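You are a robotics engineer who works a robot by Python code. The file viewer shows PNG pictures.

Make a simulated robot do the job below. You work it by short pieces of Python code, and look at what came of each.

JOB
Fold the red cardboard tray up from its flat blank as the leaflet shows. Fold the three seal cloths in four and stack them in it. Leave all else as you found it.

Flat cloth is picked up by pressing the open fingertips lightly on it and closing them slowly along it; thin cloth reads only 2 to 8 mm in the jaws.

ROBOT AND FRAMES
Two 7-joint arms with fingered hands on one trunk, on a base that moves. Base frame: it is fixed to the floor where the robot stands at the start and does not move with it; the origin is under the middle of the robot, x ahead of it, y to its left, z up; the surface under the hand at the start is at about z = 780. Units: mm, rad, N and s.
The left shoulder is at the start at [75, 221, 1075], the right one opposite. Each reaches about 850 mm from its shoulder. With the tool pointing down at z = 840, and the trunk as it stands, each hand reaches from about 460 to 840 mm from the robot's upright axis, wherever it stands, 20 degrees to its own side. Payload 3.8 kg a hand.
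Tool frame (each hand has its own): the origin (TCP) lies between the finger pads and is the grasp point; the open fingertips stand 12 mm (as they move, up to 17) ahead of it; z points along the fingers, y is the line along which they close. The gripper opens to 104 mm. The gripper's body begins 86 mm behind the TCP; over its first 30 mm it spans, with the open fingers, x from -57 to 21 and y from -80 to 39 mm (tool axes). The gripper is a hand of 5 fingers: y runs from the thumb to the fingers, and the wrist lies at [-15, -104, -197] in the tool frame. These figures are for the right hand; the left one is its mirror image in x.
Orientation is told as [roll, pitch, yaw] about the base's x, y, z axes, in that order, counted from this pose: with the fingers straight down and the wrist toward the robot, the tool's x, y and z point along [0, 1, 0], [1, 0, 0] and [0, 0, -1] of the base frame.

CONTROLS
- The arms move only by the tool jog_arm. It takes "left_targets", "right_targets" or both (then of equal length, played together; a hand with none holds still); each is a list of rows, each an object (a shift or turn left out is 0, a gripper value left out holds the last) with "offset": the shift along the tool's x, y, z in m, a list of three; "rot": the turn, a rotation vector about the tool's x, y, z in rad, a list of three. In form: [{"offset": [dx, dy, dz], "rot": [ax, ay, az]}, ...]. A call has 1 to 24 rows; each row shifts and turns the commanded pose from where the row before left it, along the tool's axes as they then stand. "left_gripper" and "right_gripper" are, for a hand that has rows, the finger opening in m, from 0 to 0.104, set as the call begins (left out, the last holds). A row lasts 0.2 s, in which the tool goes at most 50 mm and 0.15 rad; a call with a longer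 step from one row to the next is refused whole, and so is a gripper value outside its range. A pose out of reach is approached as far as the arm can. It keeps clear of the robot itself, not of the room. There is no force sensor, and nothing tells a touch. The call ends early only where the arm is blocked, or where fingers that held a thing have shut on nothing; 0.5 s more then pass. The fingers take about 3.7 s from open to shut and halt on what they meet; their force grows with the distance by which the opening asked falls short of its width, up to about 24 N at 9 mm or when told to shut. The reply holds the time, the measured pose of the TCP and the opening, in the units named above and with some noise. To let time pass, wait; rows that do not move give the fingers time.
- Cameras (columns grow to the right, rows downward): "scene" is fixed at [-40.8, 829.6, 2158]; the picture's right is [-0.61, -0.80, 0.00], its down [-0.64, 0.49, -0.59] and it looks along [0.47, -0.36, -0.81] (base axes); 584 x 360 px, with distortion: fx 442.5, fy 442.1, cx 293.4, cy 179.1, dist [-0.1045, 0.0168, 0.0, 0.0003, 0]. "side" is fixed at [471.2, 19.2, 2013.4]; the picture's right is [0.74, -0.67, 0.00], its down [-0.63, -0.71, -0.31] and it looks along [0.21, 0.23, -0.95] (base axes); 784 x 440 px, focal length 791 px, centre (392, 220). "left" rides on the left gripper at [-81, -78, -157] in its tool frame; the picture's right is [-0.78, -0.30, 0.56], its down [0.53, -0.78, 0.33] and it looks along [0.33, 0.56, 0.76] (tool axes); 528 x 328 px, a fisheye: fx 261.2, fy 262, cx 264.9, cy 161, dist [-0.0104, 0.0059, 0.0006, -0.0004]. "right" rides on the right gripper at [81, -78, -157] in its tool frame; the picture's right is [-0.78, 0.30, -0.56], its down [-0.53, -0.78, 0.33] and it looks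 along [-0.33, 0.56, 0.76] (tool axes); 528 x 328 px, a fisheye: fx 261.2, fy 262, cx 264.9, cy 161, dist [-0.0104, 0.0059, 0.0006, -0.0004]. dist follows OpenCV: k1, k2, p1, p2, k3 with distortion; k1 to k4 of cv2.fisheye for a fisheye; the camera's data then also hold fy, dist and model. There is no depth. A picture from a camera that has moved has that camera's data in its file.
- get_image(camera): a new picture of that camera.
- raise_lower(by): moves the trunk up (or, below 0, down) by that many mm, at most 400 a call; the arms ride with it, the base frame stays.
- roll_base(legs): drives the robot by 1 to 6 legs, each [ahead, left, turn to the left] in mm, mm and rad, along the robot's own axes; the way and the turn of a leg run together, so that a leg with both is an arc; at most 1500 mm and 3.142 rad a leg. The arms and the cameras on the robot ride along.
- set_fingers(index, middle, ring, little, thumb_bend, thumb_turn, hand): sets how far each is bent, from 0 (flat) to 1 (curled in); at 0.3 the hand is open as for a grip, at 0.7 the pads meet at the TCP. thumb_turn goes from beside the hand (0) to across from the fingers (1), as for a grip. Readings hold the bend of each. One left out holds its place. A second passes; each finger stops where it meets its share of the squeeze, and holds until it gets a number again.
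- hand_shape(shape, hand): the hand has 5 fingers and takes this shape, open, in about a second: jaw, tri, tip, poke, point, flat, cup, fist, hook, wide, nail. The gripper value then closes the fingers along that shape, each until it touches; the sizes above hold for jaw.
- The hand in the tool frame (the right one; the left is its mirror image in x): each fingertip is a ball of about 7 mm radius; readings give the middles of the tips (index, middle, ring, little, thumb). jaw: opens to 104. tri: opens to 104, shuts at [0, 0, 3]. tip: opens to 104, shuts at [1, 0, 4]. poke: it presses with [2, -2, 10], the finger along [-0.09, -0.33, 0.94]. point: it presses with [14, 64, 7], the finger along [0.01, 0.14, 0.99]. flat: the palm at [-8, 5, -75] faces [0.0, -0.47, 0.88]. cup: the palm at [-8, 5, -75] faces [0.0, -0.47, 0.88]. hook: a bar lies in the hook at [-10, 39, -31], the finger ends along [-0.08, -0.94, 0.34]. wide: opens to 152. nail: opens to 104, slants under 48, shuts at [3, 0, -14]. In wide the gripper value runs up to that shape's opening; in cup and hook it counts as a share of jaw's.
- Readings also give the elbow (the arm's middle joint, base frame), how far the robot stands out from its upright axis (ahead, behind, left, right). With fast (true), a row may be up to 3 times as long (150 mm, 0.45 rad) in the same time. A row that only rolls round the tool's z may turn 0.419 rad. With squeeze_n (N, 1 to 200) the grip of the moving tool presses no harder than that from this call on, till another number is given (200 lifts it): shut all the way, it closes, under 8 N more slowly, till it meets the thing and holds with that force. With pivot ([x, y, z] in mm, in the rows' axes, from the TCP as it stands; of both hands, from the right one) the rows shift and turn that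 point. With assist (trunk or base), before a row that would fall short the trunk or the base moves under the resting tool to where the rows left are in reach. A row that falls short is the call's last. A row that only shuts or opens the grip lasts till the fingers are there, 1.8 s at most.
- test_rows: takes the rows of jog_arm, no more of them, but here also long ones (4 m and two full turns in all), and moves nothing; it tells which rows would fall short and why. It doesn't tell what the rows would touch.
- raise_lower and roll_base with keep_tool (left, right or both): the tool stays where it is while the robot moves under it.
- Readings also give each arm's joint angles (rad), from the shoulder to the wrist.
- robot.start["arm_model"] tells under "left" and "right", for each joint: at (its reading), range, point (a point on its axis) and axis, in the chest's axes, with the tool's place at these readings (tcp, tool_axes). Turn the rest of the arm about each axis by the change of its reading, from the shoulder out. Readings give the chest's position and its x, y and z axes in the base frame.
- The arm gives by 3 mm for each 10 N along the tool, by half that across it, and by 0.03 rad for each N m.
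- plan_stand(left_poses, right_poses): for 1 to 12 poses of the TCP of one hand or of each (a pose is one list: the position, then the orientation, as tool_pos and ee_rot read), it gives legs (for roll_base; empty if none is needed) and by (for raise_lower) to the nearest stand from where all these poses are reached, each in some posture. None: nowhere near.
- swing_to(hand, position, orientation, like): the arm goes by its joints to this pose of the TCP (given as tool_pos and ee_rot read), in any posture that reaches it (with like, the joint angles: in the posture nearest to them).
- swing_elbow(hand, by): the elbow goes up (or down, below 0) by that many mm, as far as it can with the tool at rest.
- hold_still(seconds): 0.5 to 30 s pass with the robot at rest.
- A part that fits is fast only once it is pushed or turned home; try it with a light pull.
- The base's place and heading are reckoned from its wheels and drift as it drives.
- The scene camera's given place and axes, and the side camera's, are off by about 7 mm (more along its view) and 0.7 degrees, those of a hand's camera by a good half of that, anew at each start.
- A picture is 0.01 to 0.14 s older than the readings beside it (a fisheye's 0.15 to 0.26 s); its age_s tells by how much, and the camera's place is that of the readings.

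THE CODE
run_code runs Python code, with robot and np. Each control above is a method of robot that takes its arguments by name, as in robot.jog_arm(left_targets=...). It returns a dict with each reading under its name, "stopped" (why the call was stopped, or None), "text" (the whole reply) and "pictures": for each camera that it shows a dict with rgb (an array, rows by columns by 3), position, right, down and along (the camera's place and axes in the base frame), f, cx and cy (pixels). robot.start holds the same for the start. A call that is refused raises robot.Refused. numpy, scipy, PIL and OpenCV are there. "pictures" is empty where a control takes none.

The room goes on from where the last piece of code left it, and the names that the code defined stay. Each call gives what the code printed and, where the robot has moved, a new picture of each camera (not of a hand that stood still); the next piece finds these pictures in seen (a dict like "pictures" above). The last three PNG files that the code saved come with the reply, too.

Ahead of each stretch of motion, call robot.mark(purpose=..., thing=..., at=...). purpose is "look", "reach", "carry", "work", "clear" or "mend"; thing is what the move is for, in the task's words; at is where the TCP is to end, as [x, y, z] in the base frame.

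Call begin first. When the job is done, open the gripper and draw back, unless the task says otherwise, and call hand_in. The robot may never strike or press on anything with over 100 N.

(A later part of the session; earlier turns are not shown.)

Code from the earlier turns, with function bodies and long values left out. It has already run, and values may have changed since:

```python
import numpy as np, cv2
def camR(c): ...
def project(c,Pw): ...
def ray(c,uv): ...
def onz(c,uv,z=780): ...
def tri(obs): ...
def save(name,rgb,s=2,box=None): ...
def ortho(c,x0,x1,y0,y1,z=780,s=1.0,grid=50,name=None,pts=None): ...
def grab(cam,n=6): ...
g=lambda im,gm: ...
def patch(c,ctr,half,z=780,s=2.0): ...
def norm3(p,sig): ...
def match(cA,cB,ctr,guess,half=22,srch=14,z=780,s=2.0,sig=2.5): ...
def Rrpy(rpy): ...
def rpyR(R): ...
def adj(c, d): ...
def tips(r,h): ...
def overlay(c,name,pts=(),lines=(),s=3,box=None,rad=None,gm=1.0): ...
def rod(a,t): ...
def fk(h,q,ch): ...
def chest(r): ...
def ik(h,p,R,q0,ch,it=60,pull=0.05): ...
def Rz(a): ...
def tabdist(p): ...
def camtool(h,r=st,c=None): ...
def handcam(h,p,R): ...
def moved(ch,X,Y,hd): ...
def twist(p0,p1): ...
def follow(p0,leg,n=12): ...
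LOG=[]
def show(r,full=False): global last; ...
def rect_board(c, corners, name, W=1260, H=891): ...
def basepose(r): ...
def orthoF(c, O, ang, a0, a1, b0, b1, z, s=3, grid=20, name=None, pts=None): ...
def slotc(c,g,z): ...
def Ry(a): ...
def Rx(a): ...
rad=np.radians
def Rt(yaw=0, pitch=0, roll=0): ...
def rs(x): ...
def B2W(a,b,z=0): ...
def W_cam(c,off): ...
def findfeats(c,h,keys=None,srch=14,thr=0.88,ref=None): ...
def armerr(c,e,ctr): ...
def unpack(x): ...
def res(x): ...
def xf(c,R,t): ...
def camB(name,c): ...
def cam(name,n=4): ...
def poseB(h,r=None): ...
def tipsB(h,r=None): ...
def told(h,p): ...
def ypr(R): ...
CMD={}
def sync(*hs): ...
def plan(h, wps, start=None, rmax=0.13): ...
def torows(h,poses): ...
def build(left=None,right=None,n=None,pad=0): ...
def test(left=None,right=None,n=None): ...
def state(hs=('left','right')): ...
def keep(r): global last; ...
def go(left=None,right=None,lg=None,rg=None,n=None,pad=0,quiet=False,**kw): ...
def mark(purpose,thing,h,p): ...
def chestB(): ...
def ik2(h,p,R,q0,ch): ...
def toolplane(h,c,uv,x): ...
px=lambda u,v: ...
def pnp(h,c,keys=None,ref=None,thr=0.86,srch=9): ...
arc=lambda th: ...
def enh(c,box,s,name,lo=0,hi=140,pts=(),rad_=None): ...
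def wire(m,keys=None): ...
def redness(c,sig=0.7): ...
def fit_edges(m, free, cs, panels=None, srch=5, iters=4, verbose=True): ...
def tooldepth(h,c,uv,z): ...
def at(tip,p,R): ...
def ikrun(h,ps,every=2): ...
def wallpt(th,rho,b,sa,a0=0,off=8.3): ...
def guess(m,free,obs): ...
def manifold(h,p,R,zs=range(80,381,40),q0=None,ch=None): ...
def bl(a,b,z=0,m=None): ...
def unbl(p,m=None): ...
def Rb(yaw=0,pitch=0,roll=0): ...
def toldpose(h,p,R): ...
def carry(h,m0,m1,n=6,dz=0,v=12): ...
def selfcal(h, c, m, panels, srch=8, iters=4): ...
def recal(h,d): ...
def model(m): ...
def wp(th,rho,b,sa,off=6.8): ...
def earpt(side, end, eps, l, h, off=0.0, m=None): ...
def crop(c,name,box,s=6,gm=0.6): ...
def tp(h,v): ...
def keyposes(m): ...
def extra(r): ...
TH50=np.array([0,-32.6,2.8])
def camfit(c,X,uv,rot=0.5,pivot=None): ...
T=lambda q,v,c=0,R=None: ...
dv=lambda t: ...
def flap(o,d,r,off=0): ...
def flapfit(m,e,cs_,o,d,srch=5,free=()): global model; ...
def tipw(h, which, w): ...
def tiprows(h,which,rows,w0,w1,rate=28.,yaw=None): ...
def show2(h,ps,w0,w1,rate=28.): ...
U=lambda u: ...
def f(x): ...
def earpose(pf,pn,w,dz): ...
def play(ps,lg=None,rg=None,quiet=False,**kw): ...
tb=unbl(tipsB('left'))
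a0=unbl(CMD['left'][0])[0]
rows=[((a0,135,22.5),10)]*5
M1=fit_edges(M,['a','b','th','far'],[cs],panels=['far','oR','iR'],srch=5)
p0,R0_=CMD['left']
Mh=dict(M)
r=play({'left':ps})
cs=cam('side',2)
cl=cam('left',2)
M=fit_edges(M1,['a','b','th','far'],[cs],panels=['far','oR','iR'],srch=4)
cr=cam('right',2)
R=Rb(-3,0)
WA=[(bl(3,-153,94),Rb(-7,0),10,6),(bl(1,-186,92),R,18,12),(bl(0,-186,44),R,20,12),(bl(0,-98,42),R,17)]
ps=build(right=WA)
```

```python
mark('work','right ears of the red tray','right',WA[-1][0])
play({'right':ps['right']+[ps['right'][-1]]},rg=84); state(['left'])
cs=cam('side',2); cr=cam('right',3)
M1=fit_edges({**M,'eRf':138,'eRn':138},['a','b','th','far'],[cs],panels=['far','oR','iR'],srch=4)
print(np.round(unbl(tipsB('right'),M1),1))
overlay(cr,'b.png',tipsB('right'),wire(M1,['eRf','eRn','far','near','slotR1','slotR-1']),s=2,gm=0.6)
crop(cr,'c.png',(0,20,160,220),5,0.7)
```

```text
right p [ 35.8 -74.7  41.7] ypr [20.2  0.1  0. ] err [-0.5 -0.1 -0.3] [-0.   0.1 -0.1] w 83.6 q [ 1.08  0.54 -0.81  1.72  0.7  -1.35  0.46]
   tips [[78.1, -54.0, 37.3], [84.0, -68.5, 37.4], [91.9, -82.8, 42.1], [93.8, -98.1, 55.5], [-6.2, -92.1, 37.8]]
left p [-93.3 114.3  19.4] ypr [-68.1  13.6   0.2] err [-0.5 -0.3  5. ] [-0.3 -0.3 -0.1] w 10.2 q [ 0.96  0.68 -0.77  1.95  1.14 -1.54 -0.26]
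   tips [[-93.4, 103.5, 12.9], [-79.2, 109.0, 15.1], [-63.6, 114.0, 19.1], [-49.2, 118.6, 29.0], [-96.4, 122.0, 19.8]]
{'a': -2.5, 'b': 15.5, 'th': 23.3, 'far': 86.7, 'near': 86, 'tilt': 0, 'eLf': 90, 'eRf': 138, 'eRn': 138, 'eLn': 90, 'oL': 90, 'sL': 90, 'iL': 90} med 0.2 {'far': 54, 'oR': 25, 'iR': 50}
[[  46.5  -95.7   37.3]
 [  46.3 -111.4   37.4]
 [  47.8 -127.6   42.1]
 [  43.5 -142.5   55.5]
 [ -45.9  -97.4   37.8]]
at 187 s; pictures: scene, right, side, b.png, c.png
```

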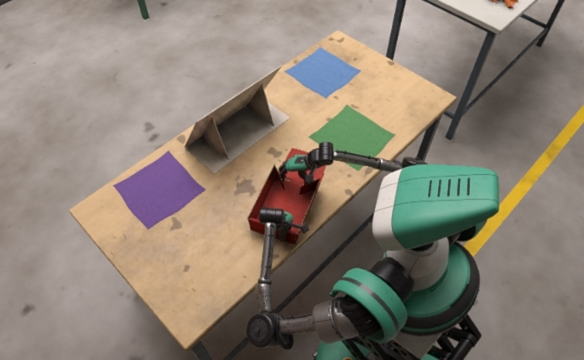

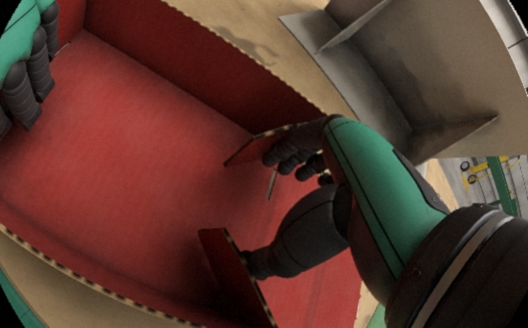

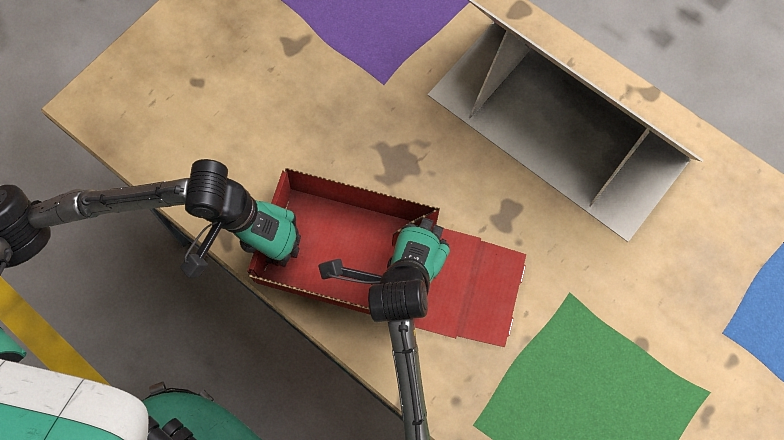

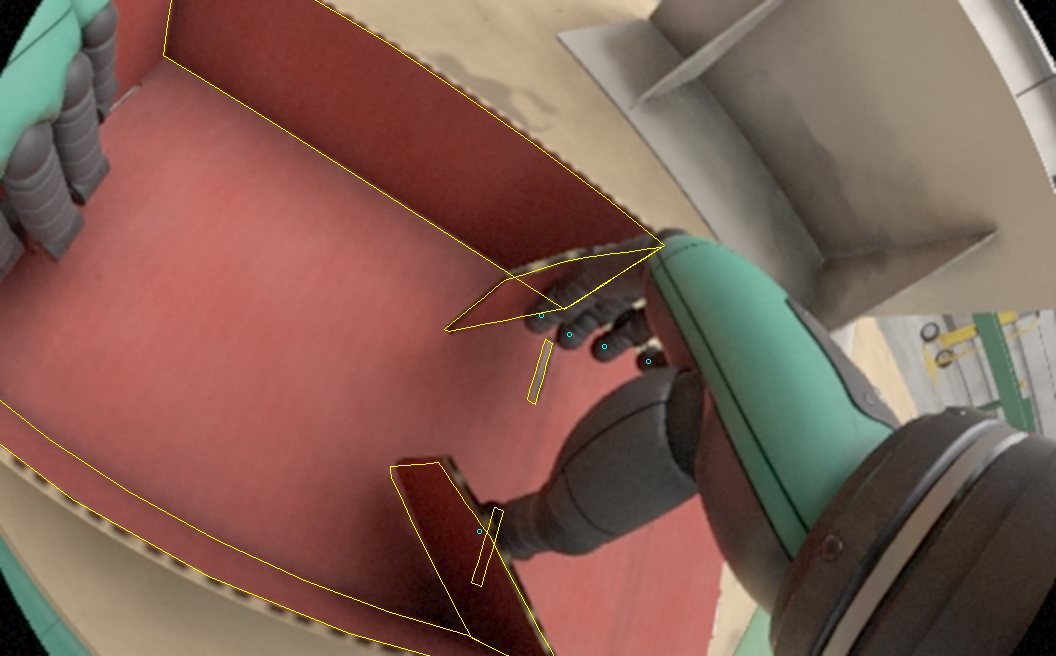

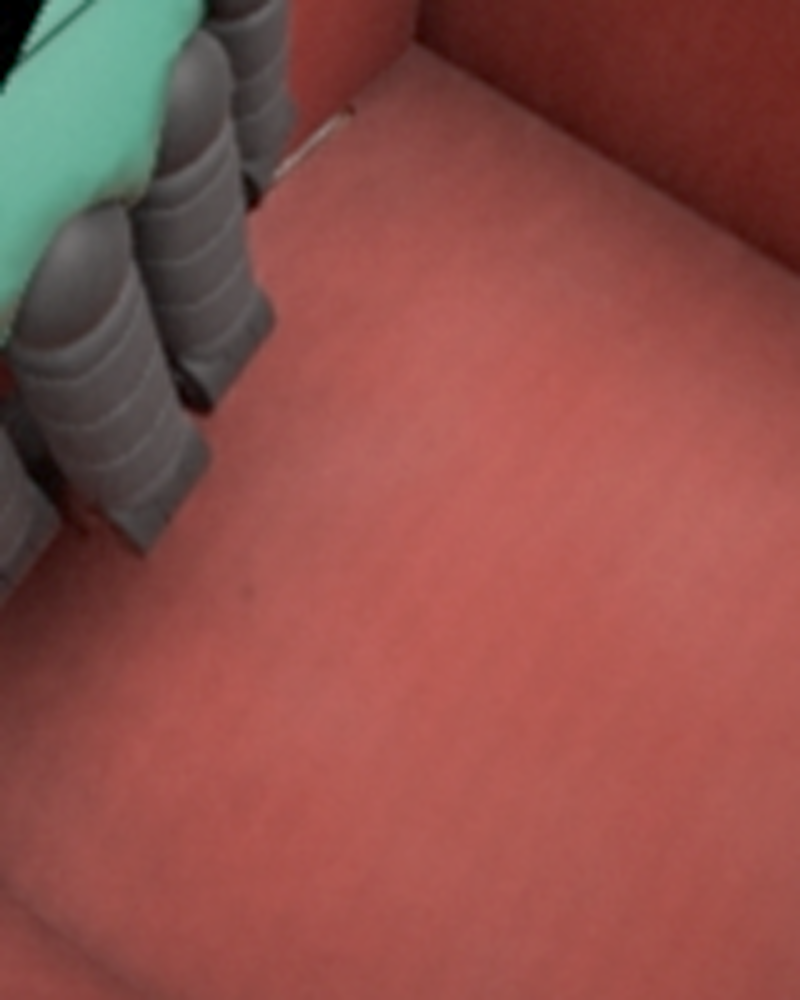

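```python
WB=[(bl(-1,-75,40),R,4.5)]
go(right=WB,rg=118,n=6,pad=1); state(['left'])
cs=cam('side',2); cr=cam('right',3)
M1=fit_edges({**M,'eRf':163,'eRn':163},['a','b','th','far'],[cs],panels=['far','oR','iR'],srch=4)
print(np.round(unbl(tipsB('right'),M1),1),last['right_bend'])
overlay(cr,'b.png',tipsB('right'),wire(M1,['eRf','eRn','far','near']),s=2,gm=0.6)
overlay(cs,'a.png',tipsB('right'),wire(M1,['eRf','eRn','far','near']),s=5,box=(230,150,480,340))
```

```text
right p [ 25.8 -54.1  39.8] ypr [20.2  0.1  0. ] err [-0.4 -0.3 -0.2] [-0.   0.1 -0.1] w 115.9 q [ 1.07  0.51 -0.84  1.75  0.66 -1.38  0.5 ]
   tips [[82.6, -26.8, 39.9], [89.8, -42.6, 39.2], [98.4, -57.2, 43.1], [100.0, -72.8, 62.8], [-31.5, -75.4, 39.7]]
left p [-93.3 114.3  19.3] ypr [-68.1  13.6   0.2] err [-0.5 -0.3  4.9] [-0.3 -0.3 -0.1] w 10.2 q [ 0.96  0.68 -0.77  1.95  1.14 -1.54 -0.26]
   tips [[-93.4, 103.5, 12.8], [-79.2, 109.0, 15.0], [-63.6, 114.0, 19.0], [-49.2, 118.6, 28.9], [-96.4, 122.0, 19.7]]
{'a': -2.2, 'b': 16.2, 'th': 23.2, 'far': 86.9, 'near': 86, 'tilt': 0, 'eLf': 90, 'eRf': 163, 'eRn': 163, 'eLn': 90, 'oL': 90, 'sL': 90, 'iL': 90} med 0.3 {'far': 61, 'oR': 46, 'iR': 50}
[[  61.1  -72.9   39.9]
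 [  61.5  -90.3   39.2]
 [  63.6 -107.    43.1]
 [  59.  -122.    62.8]
 [ -63.   -72.7   39.7]] [0.29, 0.28, 0.25, 0.22, 0.38, 0.98]
at 190 s; pictures: scene, right, side, b.png, a.png
```

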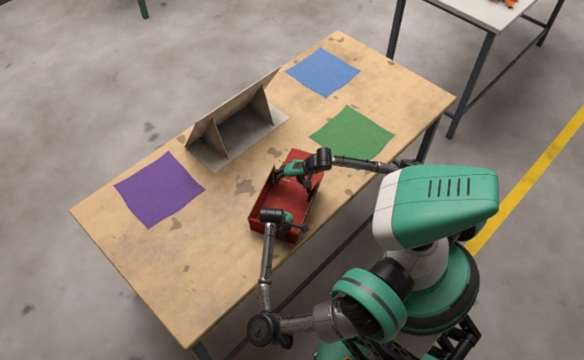

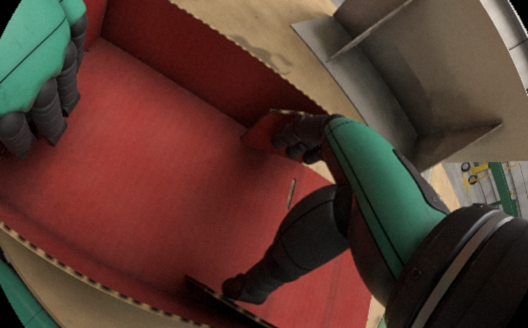

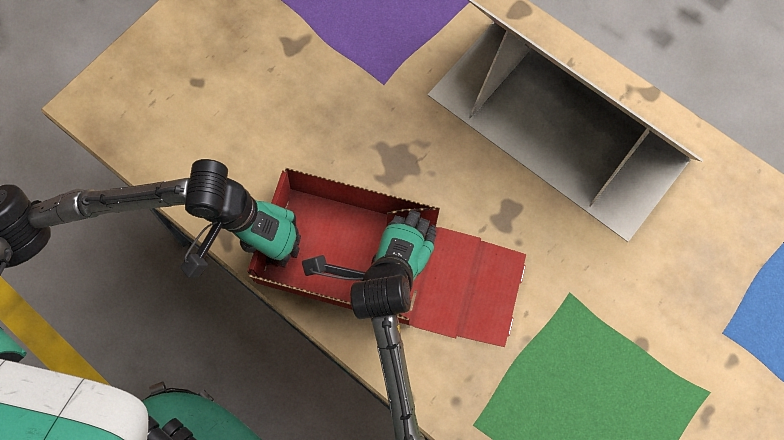

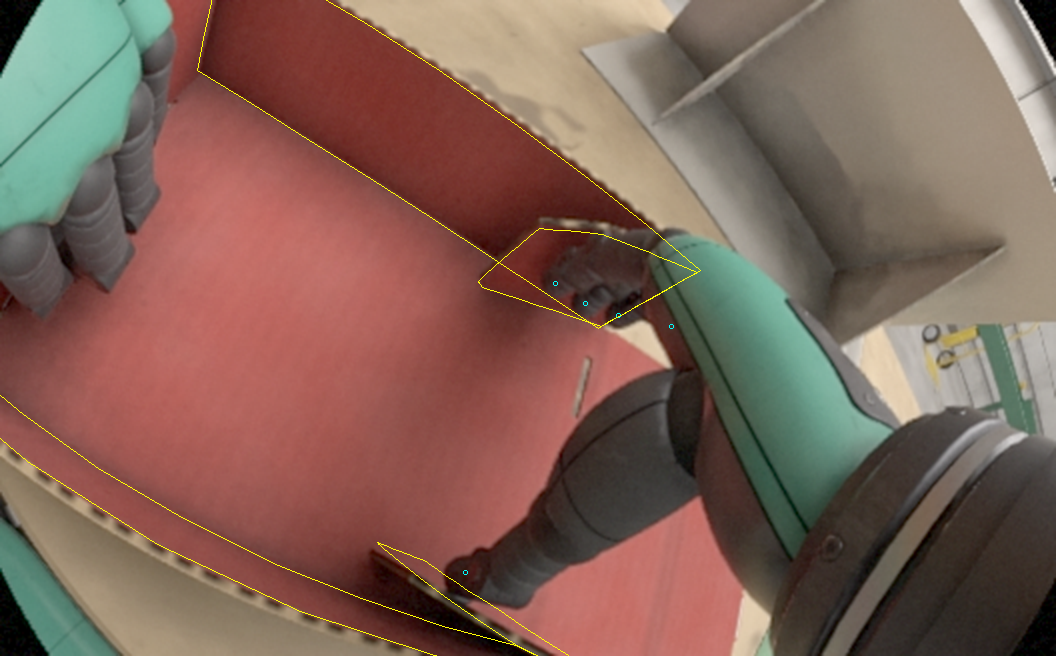

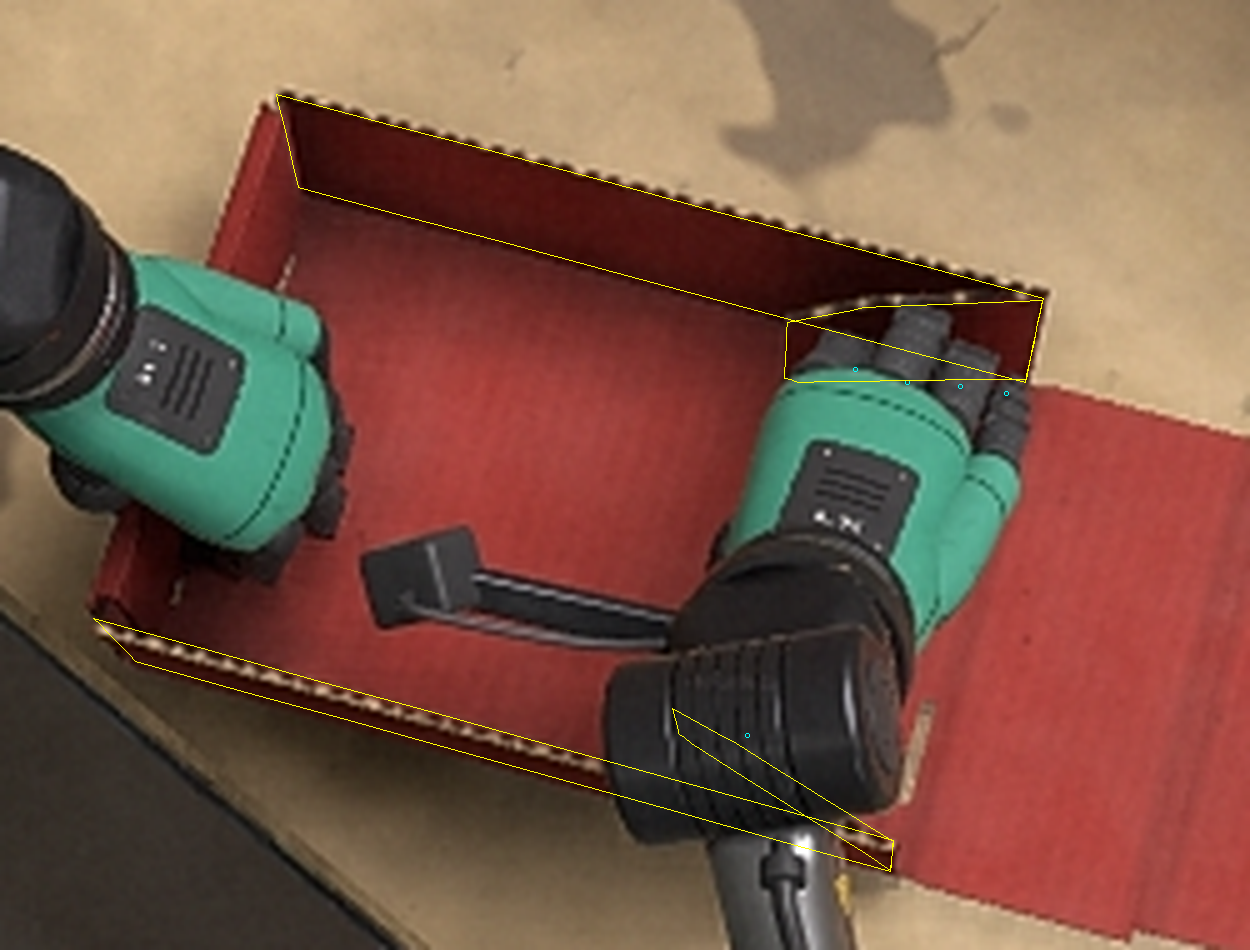

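```python
go(right=[(bl(-0.5,-74,38),R,1)],rg=128,n=2,pad=0)
WC=[(bl(0,-88,41),R,5,5),(bl(0,-158,46),R,16)]
mark('clear','right ears of the red tray','right',WC[-1][0])
go(right=WC,rg=76,pad=1)
cs=cam('side',2); cr=cam('right',3)
M1=fit_edges({**M,'eRf':86,'eRn':86},['a','b','th','far'],[cs],panels=['far','oR','iR'],srch=4)
print(np.round(unbl(tipsB('right'),M1),1),last['right_bend'])
overlay(cr,'b.png',tipsB('right'),wire(M1,['eRf','eRn','far','near','slotR1','slotR-1']),s=2,gm=0.6)
```

```text
right p [ 26.  -53.1  37.4] ypr [20.1  0.   0. ] err [-0.3 -0.4 -0.6] [ 0.   0.  -0.2] w 129.2 q [ 1.07  0.5  -0.84  1.75  0.65 -1.37  0.5 ]
   tips [[89.8, -22.9, 42.7], [95.5, -39.7, 39.9], [103.3, -53.9, 44.2], [102.2, -69.8, 63.0], [-40.2, -76.3, 42.5]]
STOPPED stopped in row 9 (right hand): the held thing left the tool; the commanded pose is now the measured one ['stopped in row 9 (right hand): the held thing left the tool; the commanded pose is now the measured one']
right p [  60.1 -129.1   45.8] ypr [20.2  0.2  0. ] err [0. 0. 0.] [0. 0. 0.] w 78.2 q [ 1.09  0.62 -0.76  1.65  0.8  -1.3   0.33]
   tips [[99.7, -107.7, 41.6], [106.3, -123.6, 41.9], [112.8, -138.4, 44.5], [119.6, -154.0, 60.1], [16.4, -144.4, 43.5]]
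{'a': -4.4, 'b': 17.0, 'th': 23.1, 'far': 86.1, 'near': 86, 'tilt': 0, 'eLf': 90, 'eRf': 86, 'eRn': 86, 'eLn': 90, 'oL': 90, 'sL': 90, 'iL': 90} med 0.27 {'far': 63, 'oR': 4, 'iR': 53}
[[  46.9 -155.5   41.6]
 [  46.7 -172.7   41.9]
 [  46.9 -189.    44.5]
 [  47.  -205.9   60.1]
 [ -44.2 -156.6   43.5]] [0.41, 0.41, 0.41, 0.4, 0.39, 0.99]
at 193 s; pictures: scene, right, side, b.png
```

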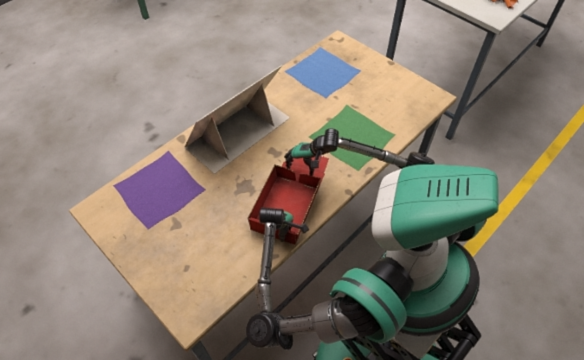

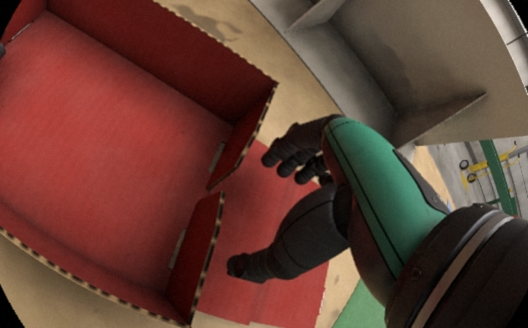

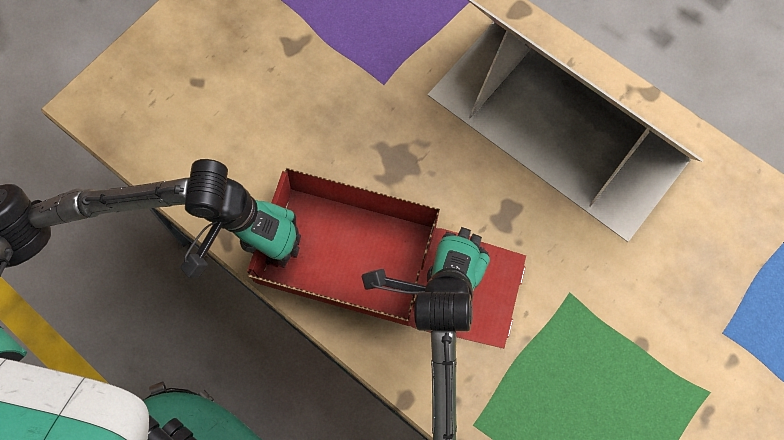

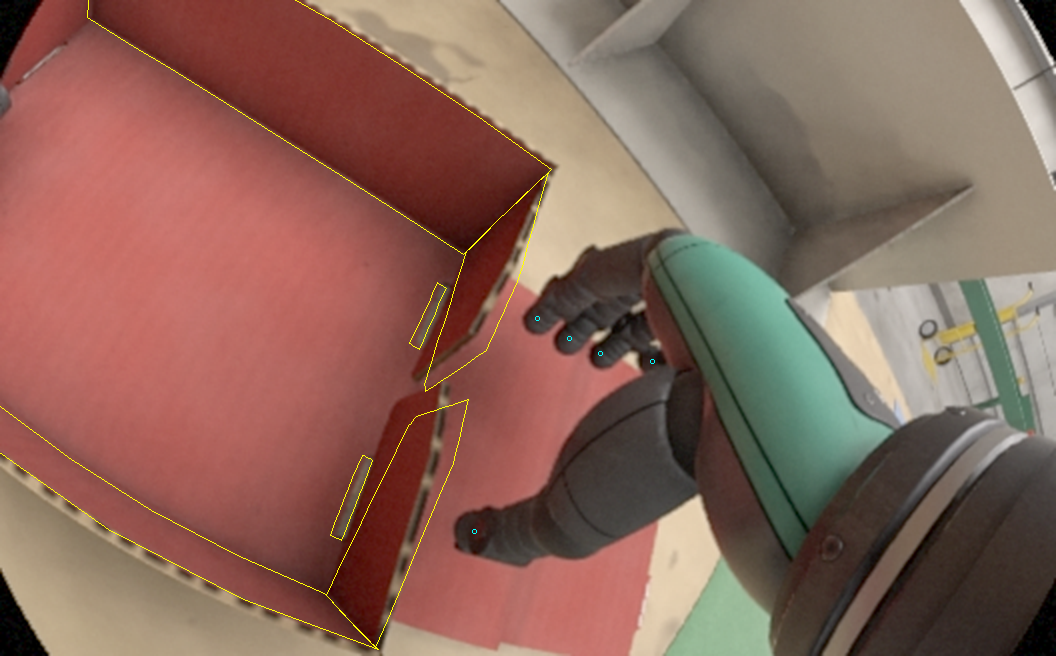

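```python
M=M1; M.update(eRf=92,eRn=95); M2={**M,'a':-45,'b':35,'th':-11}
print('corner',np.round(bl(-78.7,-279.5,0,M2)),np.round(bl(78.7,-279.5,0,M2)))
_tipw=tipw
SH={'left':'jaw','right':'wide'}
def tipw(h,which,w):
    if SH[h]=='wide' and w>50:
        v=_tipw('right',which,50).copy(); v[1]+=np.sign(v[1])*(w-50)/2; return tp(h,v)
    return _tipw(h,which,w)
pL,RL=CMD['left']; CM=dict(CMD)
WL=[(pL+[0,0,4.5],RL,4)]+carry('left',M,M2,n=6,dz=0,v=14)
WL=[WL[0]]+[(p+[0,0,5],R_,v) for p,R_,v in WL[1:]]
RR=Rt(M2['th']+90,-50)
WR=[(bl(-5,-175,100),Rb(2,-4),22,20),(at(TH50,bl(-40,-285,85,M2),Rt(62,-36)),Rt(62,-36),35,40),(at(TH50,bl(-64,-310,30,M2),RR),RR,28,20),(at(TH50,bl(-64,-305,-15,M2),RR),RR,20)]
pl=build(left=WL)['left']; pr=build(right=WR)['right']; print(len(pl),len(pr))
pl=[CMD['left']]*1+pl; n=max(len(pl),len(pr)); pl+=[pl[-1]]*(n-len(pl)); pr=build(right=WR,n=n+1)['right']; pl.append(pl[-1])
ikrun('left',pl,3); ikrun('right',pr,2)
for i in range(len(pl)):
    d=ypr(pl[i][1])[0]-ypr(RL)[0]; c=pl[i][0]+Rz(rad(d))@(np.array([M['a'],M['b'],pL[2]])-pL); m={'a':c[0],'b':c[1],'th':M['th']+d}
    w=max(50,78-5.6*(i+1)); print(i,round(m['th']),np.round(unbl(pr[i][0]+pr[i][1]@tipw('right','thumb',w),m)),np.round(unbl(pr[i][0]+pr[i][1]@tipw('right','index',w),m)))
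r=robot.test_rows(left_targets=torows('left',pl),right_targets=torows('right',pr)); print(r['text'])
```

```text
corner [-176. -224.    0.] [ -21. -254.    0.]
6 15
0 [-93. 115.  14.] e 0.0 mg 0.57 [ 1.23  0.82 -1.1   1.94  1.29 -1.33 -0.18] elbow [-296.  431.  189.]
3 [-84. 138.  19.] e 0.0 mg 0.63 [ 1.5   0.9  -1.39  1.87  1.56 -1.21 -0.48] elbow [-290.  446.  241.]
6 [-63. 165.  19.] e 0.0 mg 0.69 [ 1.57  0.86 -1.45  1.69  1.75 -1.31 -1.  ] elbow [-279.  438.  252.]
9 [-63. 165.  19.] e 0.0 mg 0.7 [ 1.58  0.86 -1.46  1.69  1.76 -1.3  -1.  ] elbow [-279.  438.  254.]
12 [-63. 165.  19.] e 0.0 mg 0.7 [ 1.58  0.86 -1.46  1.69  1.76 -1.3  -1.  ] elbow [-279.  438.  254.]
15 [-63. 165.  19.] e 0.0 mg 0.7 [ 1.58  0.86 -1.46  1.69  1.76 -1.3  -1.  ] elbow [-279.  438.  254.]
0 [  60. -135.   65.] e 0.0 mg 0.78 [ 1.2   0.73 -0.89  1.68  0.92 -1.22  0.36] elbow [-290. -383.  181.]
2 [  53. -148.   97.] e 0.0 mg 0.76 [ 1.36  0.88 -1.05  1.75  1.1  -1.1   0.35] elbow [-301. -415.  223.]
4 [   5. -166.  102.] e 0.0 mg 0.55 [ 1.22  1.15 -0.99  1.95  1.31 -0.83  0.14] elbow [-366. -462.  233.]
6 [ -46. -185.  104.] e 0.0 mg 0.42 [ 0.95  1.4  -0.83  2.08  1.76 -0.55 -0.35] elbow [-433. -490.  258.]
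8 [ -97. -204.  105.] e 0.0 mg 0.38 [ 0.04  0.95  0.25  2.12  1.83 -0.96 -0.78] elbow [-497. -447.  131.]
10 [-135. -221.   92.] e 0.0 mg 0.47 [ 0.01  0.67  0.4   2.04  1.95 -1.3  -1.07] elbow [-515. -395.   74.]
12 [-157. -235.   64.] e 0.0 mg 0.52 [ 0.02  0.65  0.35  1.83  2.16 -1.48 -1.34] elbow [-513. -391.   70.]
14 [-163. -236.   30.] e 0.0 mg 0.48 [ 0.02  0.66  0.29  1.73  2.2  -1.52 -1.48] elbow [-513. -390.   70.]
15 [-162. -234.   12.] e 0.0 mg 0.48 [ 0.02  0.65  0.25  1.69  2.19 -1.52 -1.53] elbow [-512. -388.   68.]
0 23 [ -44. -164.   61.] [  42. -160.   62.]
1 23 [ -44. -171.   78.] [  37. -164.   81.]
2 18 [ -28. -184.   91.] [  46. -168.   96.]
3 11 [ -16. -198.   93.] [  46. -169.  103.]
4 3 [  -5. -211.   92.] [  45. -174.  105.]
5 -4 [   8. -226.   90.] [  48. -180.  109.]
6 -11 [  25. -240.   89.] [  53. -188.  112.]
7 -11 [   4. -255.   87.] [  27. -202.  115.]
8 -11 [ -16. -269.   86.] [   1. -216.  118.]
9 -11 [ -32. -281.   80.] [ -22. -229.  116.]
10 -11 [ -45. -291.   69.] [ -39. -241.  109.]
11 -11 [ -53. -299.   54.] [ -52. -252.   98.]
12 -11 [ -60. -306.   37.] [ -64. -262.   84.]
13 -11 [ -63. -308.   20.] [ -69. -267.   68.]
14 -11 [ -64. -307.    3.] [ -70. -265.   51.]
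15 -11 [ -64. -305.  -15.] [ -70. -263.   33.]
every row is in reach
left fingertips at the last pose, as now bent (base frame): [[589.0, 435.0, 798.0], [607.0, 433.0, 799.0], [623.0, 432.0, 803.0], [639.0, 430.0, 813.0], [597.0, 453.0, 804.0]]
right fingertips at the last pose, as now bent (base frame): [[567.0, 67.0, 822.0], [584.0, 67.0, 822.0], [600.0, 64.0, 826.0], [616.0, 54.0, 835.0], [572.0, 8.0, 753.0]]
at 193 s; pictures: scene, side
```

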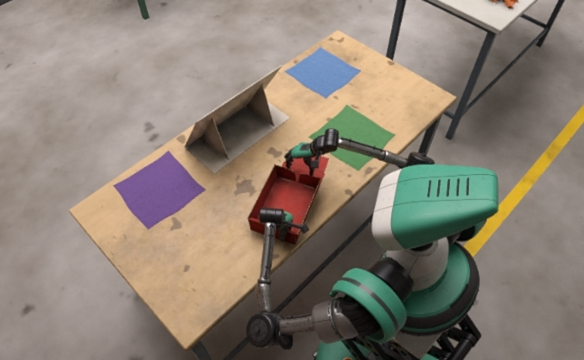

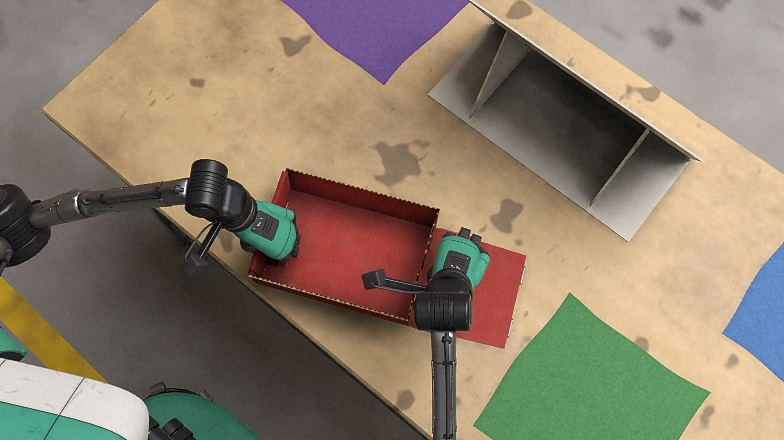

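```python
pl=build(left=WL[:1],n=1)['left']; f,Tt=plan('left',WL[1:],start=pl[-1]); 
u=np.linspace(0,1,13)[1:]; u=0.6*u+0.4*(3*u**2-2*u**3); pl+=[f(Tt*x) for x in u]
pr=build(right=WR[:2]+[(at(TH50,bl(-64,-310,22,M2),RR),RR,28)],n=14)['right']; pl.append(pl[-1])
mark('carry','red tray, so that the right flap overhangs','left',pl[-1][0])
play({'left':pl+[pl[-1]],'right':pr+[pr[-1]]},rg=50); print(last['left_elbow'],last['right_elbow'])
cs=cam('side',3); cr=cam('right',3)
M1=fit_edges(M2,['a','b','th'],[cs],panels=['far','near','oR','iR'],srch=9)
M1=fit_edges(M1,['a','b','th','far','near'],[cs],panels=['far','near','oR','iR'],srch=4)
print(np.round(unbl(tipsB('right'),M1),1)); print(np.round(unbl(tipsB('left'),M1),1))
overlay(cs,'a.png',tipsB('right'),wire(M1),s=4,box=(220,140,560,440))
overlay(cr,'b.png',tipsB('right'),wire(M1,['eRf','eRn','oR','iR','near']),s=2,gm=0.6)
```

```text
left p [-62.9 165.2  24.3] ypr [-102.    13.8    0.4] err [ 0.5 -0.2  4.9] [-0.3 -0.3 -0. ] w 9.5 q [ 1.07  0.68 -0.76  1.71  1.39 -1.68 -0.99]
   tips [[-71.4, 157.4, 18.2], [-54.2, 152.9, 20.0], [-38.9, 149.8, 22.7], [-24.1, 144.2, 34.0], [-61.9, 174.3, 24.2]]
right p [-163.7 -238.7   49. ] ypr [ 79.2 -50.4  -0.1] err [-0.4 -0.1  0.3] [ 0.4 -0.2  0.1] w 49.6 q [-0.02  0.8   0.25  1.76  2.34 -1.43 -1.51]
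   tips [[-165.1, -215.0, 70.5], [-148.6, -217.0, 71.0], [-133.4, -223.6, 73.2], [-118.5, -233.6, 84.0], [-166.9, -257.1, 21.9]]
[327.0, 638.8, 930.9] [255.9, -210.9, 875.9]
{'a': -39.9, 'b': 37.6, 'th': -8.9, 'far': 86.1, 'near': 86, 'tilt': 0, 'eLf': 90, 'eRf': 92, 'eRn': 95, 'eLn': 90, 'oL': 90, 'sL': 90, 'iL': 90} med 0.18 {'far': 60, 'near': 5, 'oR': 17, 'iR': 30}
{'a': -39.7, 'b': 37.3, 'th': -8.9, 'far': 86.3, 'near': 86.0, 'tilt': 0, 'eLf': 90, 'eRf': 92, 'eRn': 95, 'eLn': 90, 'oL': 90, 'sL': 90, 'iL': 90} med 0.16 {'far': 64, 'oR': 14, 'iR': 29}
[[ -84.7 -268.7   70.5]
 [ -68.1 -268.2   71. ]
 [ -52.  -272.3   73.2]
 [ -35.8 -279.9   84. ]
 [ -79.9 -310.6   21.9]]
[[-50.  113.7  18.2]
 [-32.2 112.   20. ]
 [-16.7 111.3  22.7]
 [ -1.1 108.   34. ]
 [-43.2 131.9  24.2]]
at 197 s; pictures: scene, right, left, side, a.png, b.png
```

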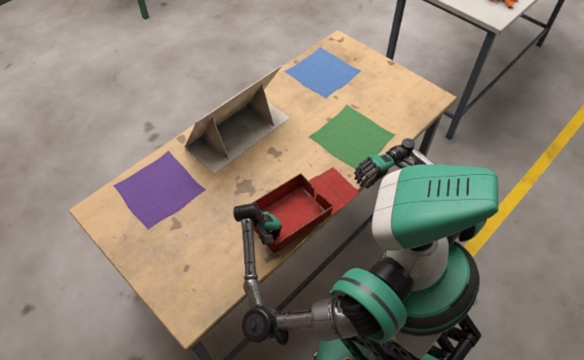

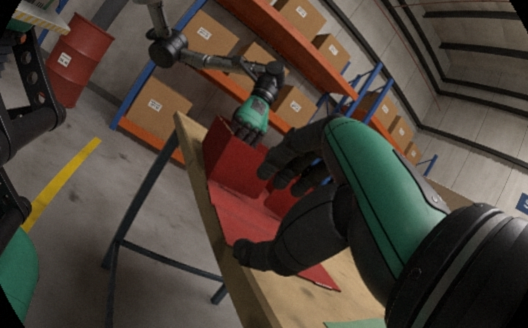

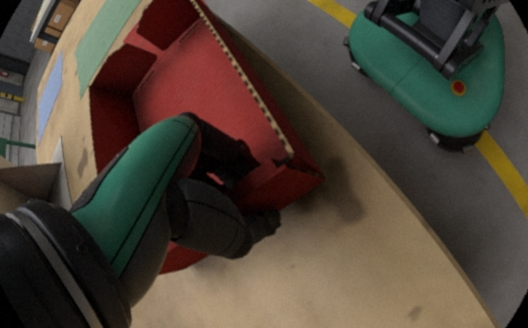

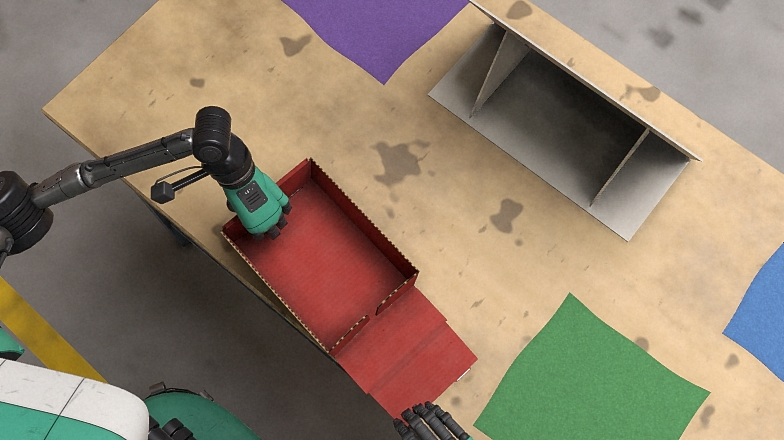

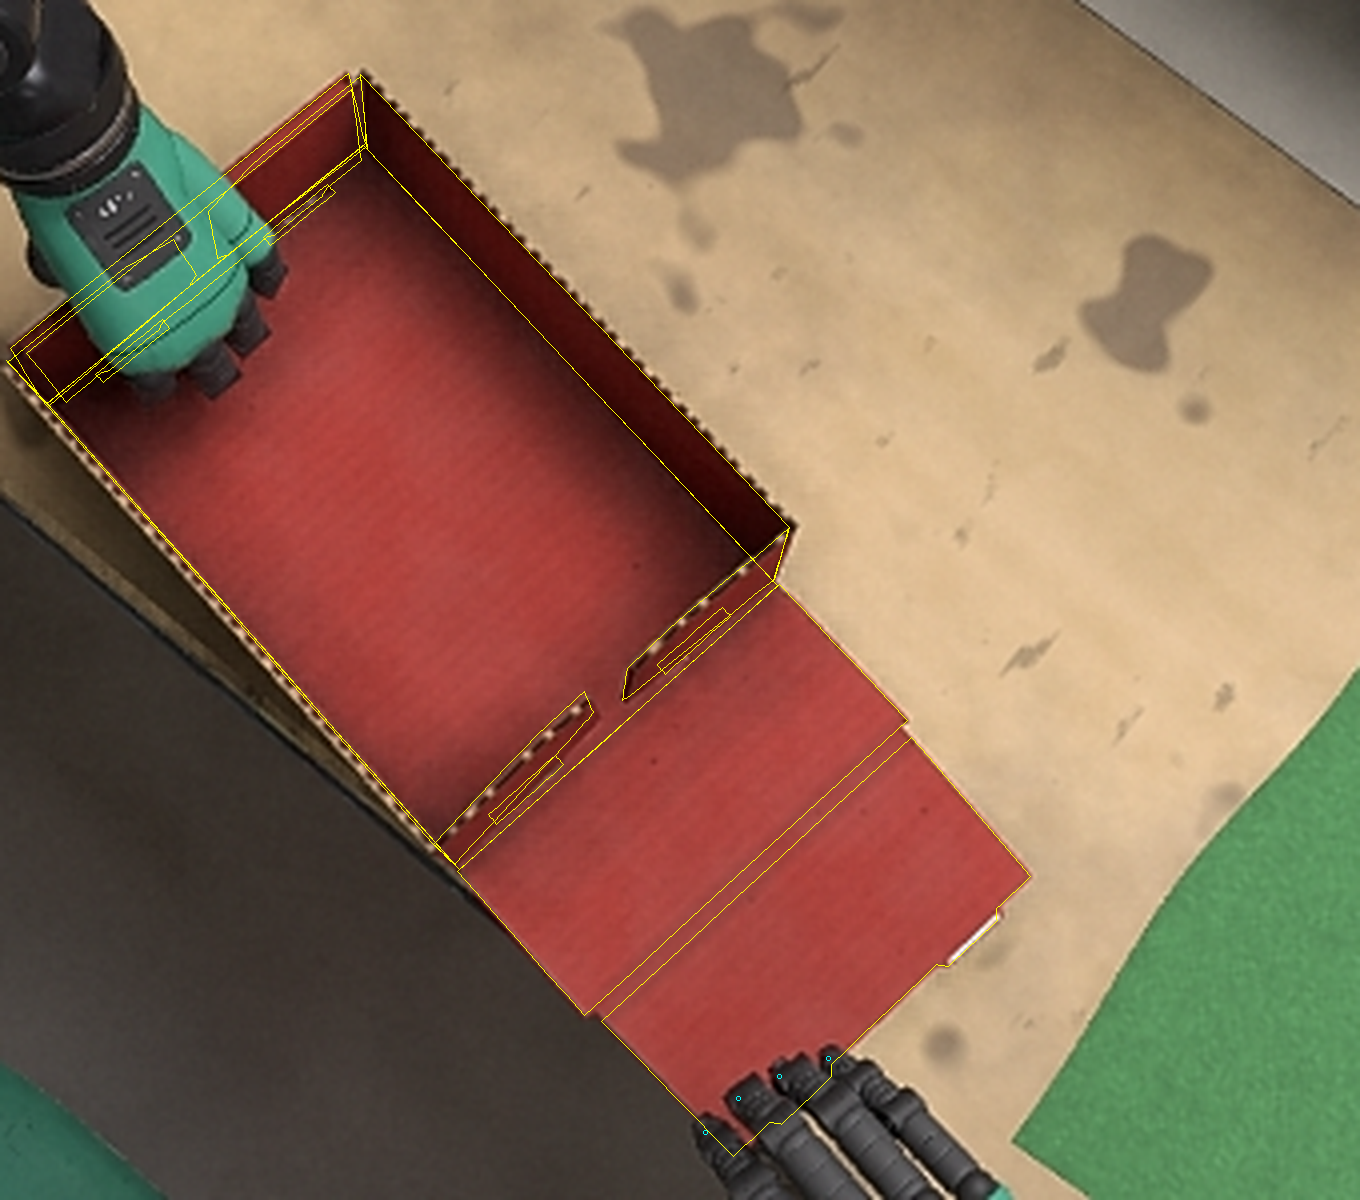

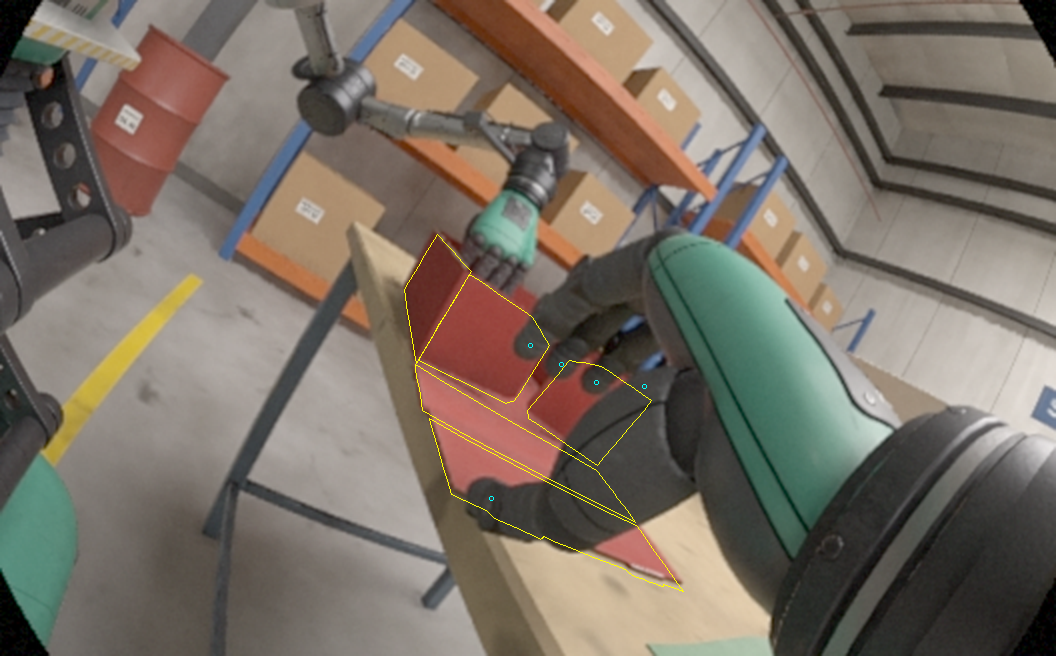

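```python
M=M1; cl=cam('left',2)
ortho(cs,-220,-60,-300,-40,z=0,s=4,name='a.png')
overlay(cl,'b.png',tipsB('left'),wire(M,['base','oL','near','far']),s=2,gm=0.6)
print(last['text'][:900] if 'text' in last else '')
print([ (l['clock'],l['left_tool_pos'][2]) for l in LOG[-14:]])
```

```text
clock: 196.6
left_tool_pos: [596.2, 444.2, 803.7]
left_ee_rot: [0.007, 0.241, -1.602]
left_gripper_width: 9.5
left_shape: jaw
left_bend: [0.68, 0.69, 0.69, 0.69, 0.67, 1.0]
left_fingertips: [[-6.7, 10.6, 3.6], [11.1, 10.9, 1.8], [26.7, 10.1, -0.7], [42.5, 9.8, -12.1], [-0.9, -8.8, 2.3]]
left_joint angles: [1.066, 0.682, -0.761, 1.71, 1.391, -1.676, -0.991]
left_elbow: [327.0, 638.8, 930.9]
right_tool_pos: [572.4, 29.6, 828.2]
right_ee_rot: [-0.002, -0.88, 1.56]
right_gripper_width: 49.6
right_shape: wide
right_bend: [0.51, 0.5, 0.51, 0.5, 0.52, 1.0]
right_fingertips: [[5.8, 31.2, 4.1], [-10.8, 32.3, 4.6], [-27.0, 31.7, 0.5], [-43.5, 35.5, -11.8], [-0.4, -32.8, 2.9]]
right_joint angles: [-0.024, 0.801, 0.25, 1.756, 2.344, -1.428, -1.511]
right_elbow: [255.9, -210.9, 875.9]
left joints allow a turn about the tool's z of: [2.269, -2.967]
right joints allow a turn about the tool's z of: [1.3
[(171.6, 858.6), (173.1, 858.4), (175.2, 819.2), (176.7, 818.9), (178.0, 818.2), (179.8, 821.3), (181.3, 801.4), (183.2, 803.3), (184.3, 799.1), (187.4, 798.8), (189.3, 798.7), (190.7, 798.6), (193.1, 799.2), (196.6, 803.7)]
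at 197 s; pictures: a.png, b.png
```

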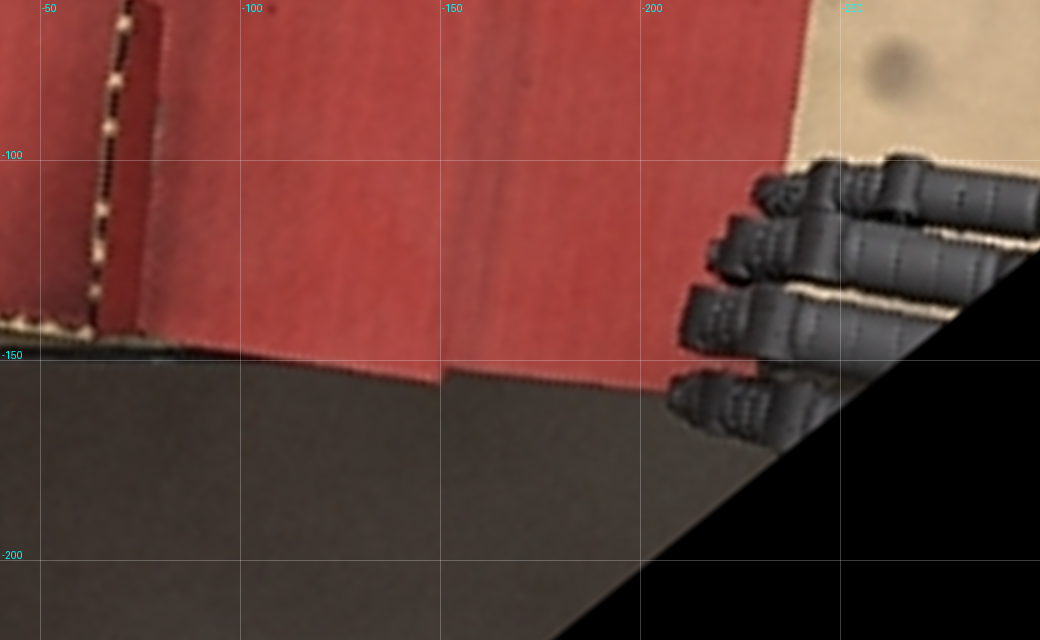

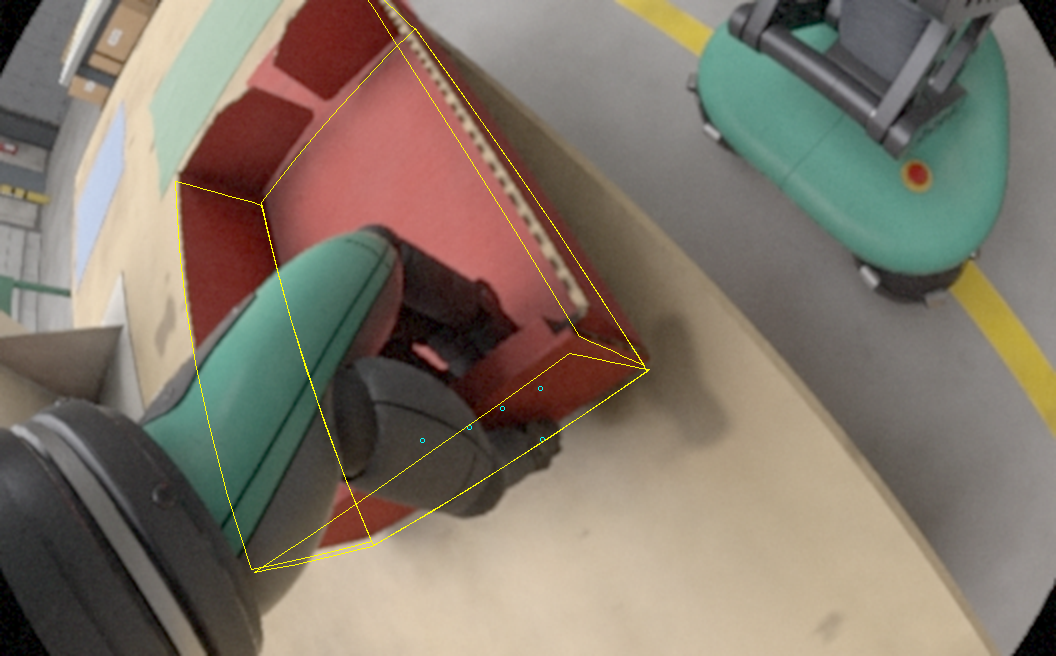

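```python
pL,RL=CMD['left']; y0=ypr(RL)[0]
ps=[(pL+[0,0,dz],Rt(y0+dy,pit)) for dz,dy,pit in((-1,-1.2,14),(-2.5,-2.7,14),(-4,-4,14.3),(-6,-4.3,15.5),(-7,-4.3,17),(-7,-4.3,17))]
play({'left':ps})
cs=cam('side',3); cr=cam('right',3); cl=cam('left',1)
c=pL+Rz(rad(-4))@(np.array([M['a'],M['b'],pL[2]])-pL)
M1=fit_edges({**M,'a':c[0],'b':c[1],'th':M['th']-4},['a','b','th'],[cs],panels=['far','near','oR','iR'],srch=7)
M=fit_edges(M1,['a','b','th','far'],[cs],panels=['far','near','oR','iR'],srch=3)
print('corner',np.round(bl(-78.7,-279.5,0)),np.round(unbl(tipsB('right')),1))
d=selfcal('right',cr,M,['oR','iR','near'],srch=4)
overlay(cr,'b.png',tipsB('right'),wire(M,['eRf','eRn','oR','iR','near']),s=4,box=(160,100,380,328),gm=0.6)
overlay(cl,'c.png',tipsB('left'),wire(M,['base','oL','near','far']),s=2,gm=0.6)
```

```text
left p [-63.  164.7  18.6] ypr [-106.1   16.3    0.7] err [ 0.4 -0.7  6.2] [-0.8 -0.4  0.1] w 9.5 q [ 1.08  0.67 -0.8   1.7   1.36 -1.7  -1.04]
   tips [[-72.0, 157.8, 12.1], [-55.3, 152.5, 13.8], [-38.9, 149.1, 17.6], [-26.0, 140.5, 27.9], [-61.3, 173.7, 18.9]]
{'a': -46.5, 'b': 36.4, 'th': -11.4, 'far': 86.3, 'near': 86.0, 'tilt': 0, 'eLf': 90, 'eRf': 92, 'eRn': 95, 'eLn': 90, 'oL': 90, 'sL': 90, 'iL': 90} med 0.17 {'far': 61, 'near': 2, 'oR': 14, 'iR': 27}
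{'a': -46.6, 'b': 36.1, 'th': -11.4, 'far': 86.2, 'near': 86.0, 'tilt': 0, 'eLf': 90, 'eRf': 92, 'eRn': 95, 'eLn': 90, 'oL': 90, 'sL': 90, 'iL': 90} med 0.13 {'far': 60, 'oR': 14, 'iR': 22}
corner [-179. -222.    0.] [[ -67.1 -269.6   70.4]
 [ -50.5 -268.3   71. ]
 [ -34.3 -271.8   73.1]
 [ -17.7 -278.7   83.9]
 [ -60.5 -311.3   21.9]]
right true minus told [ 6.9 67.7  0. ] turn -2.36
at 198 s; pictures: scene, left, side, b.png, c.png
```

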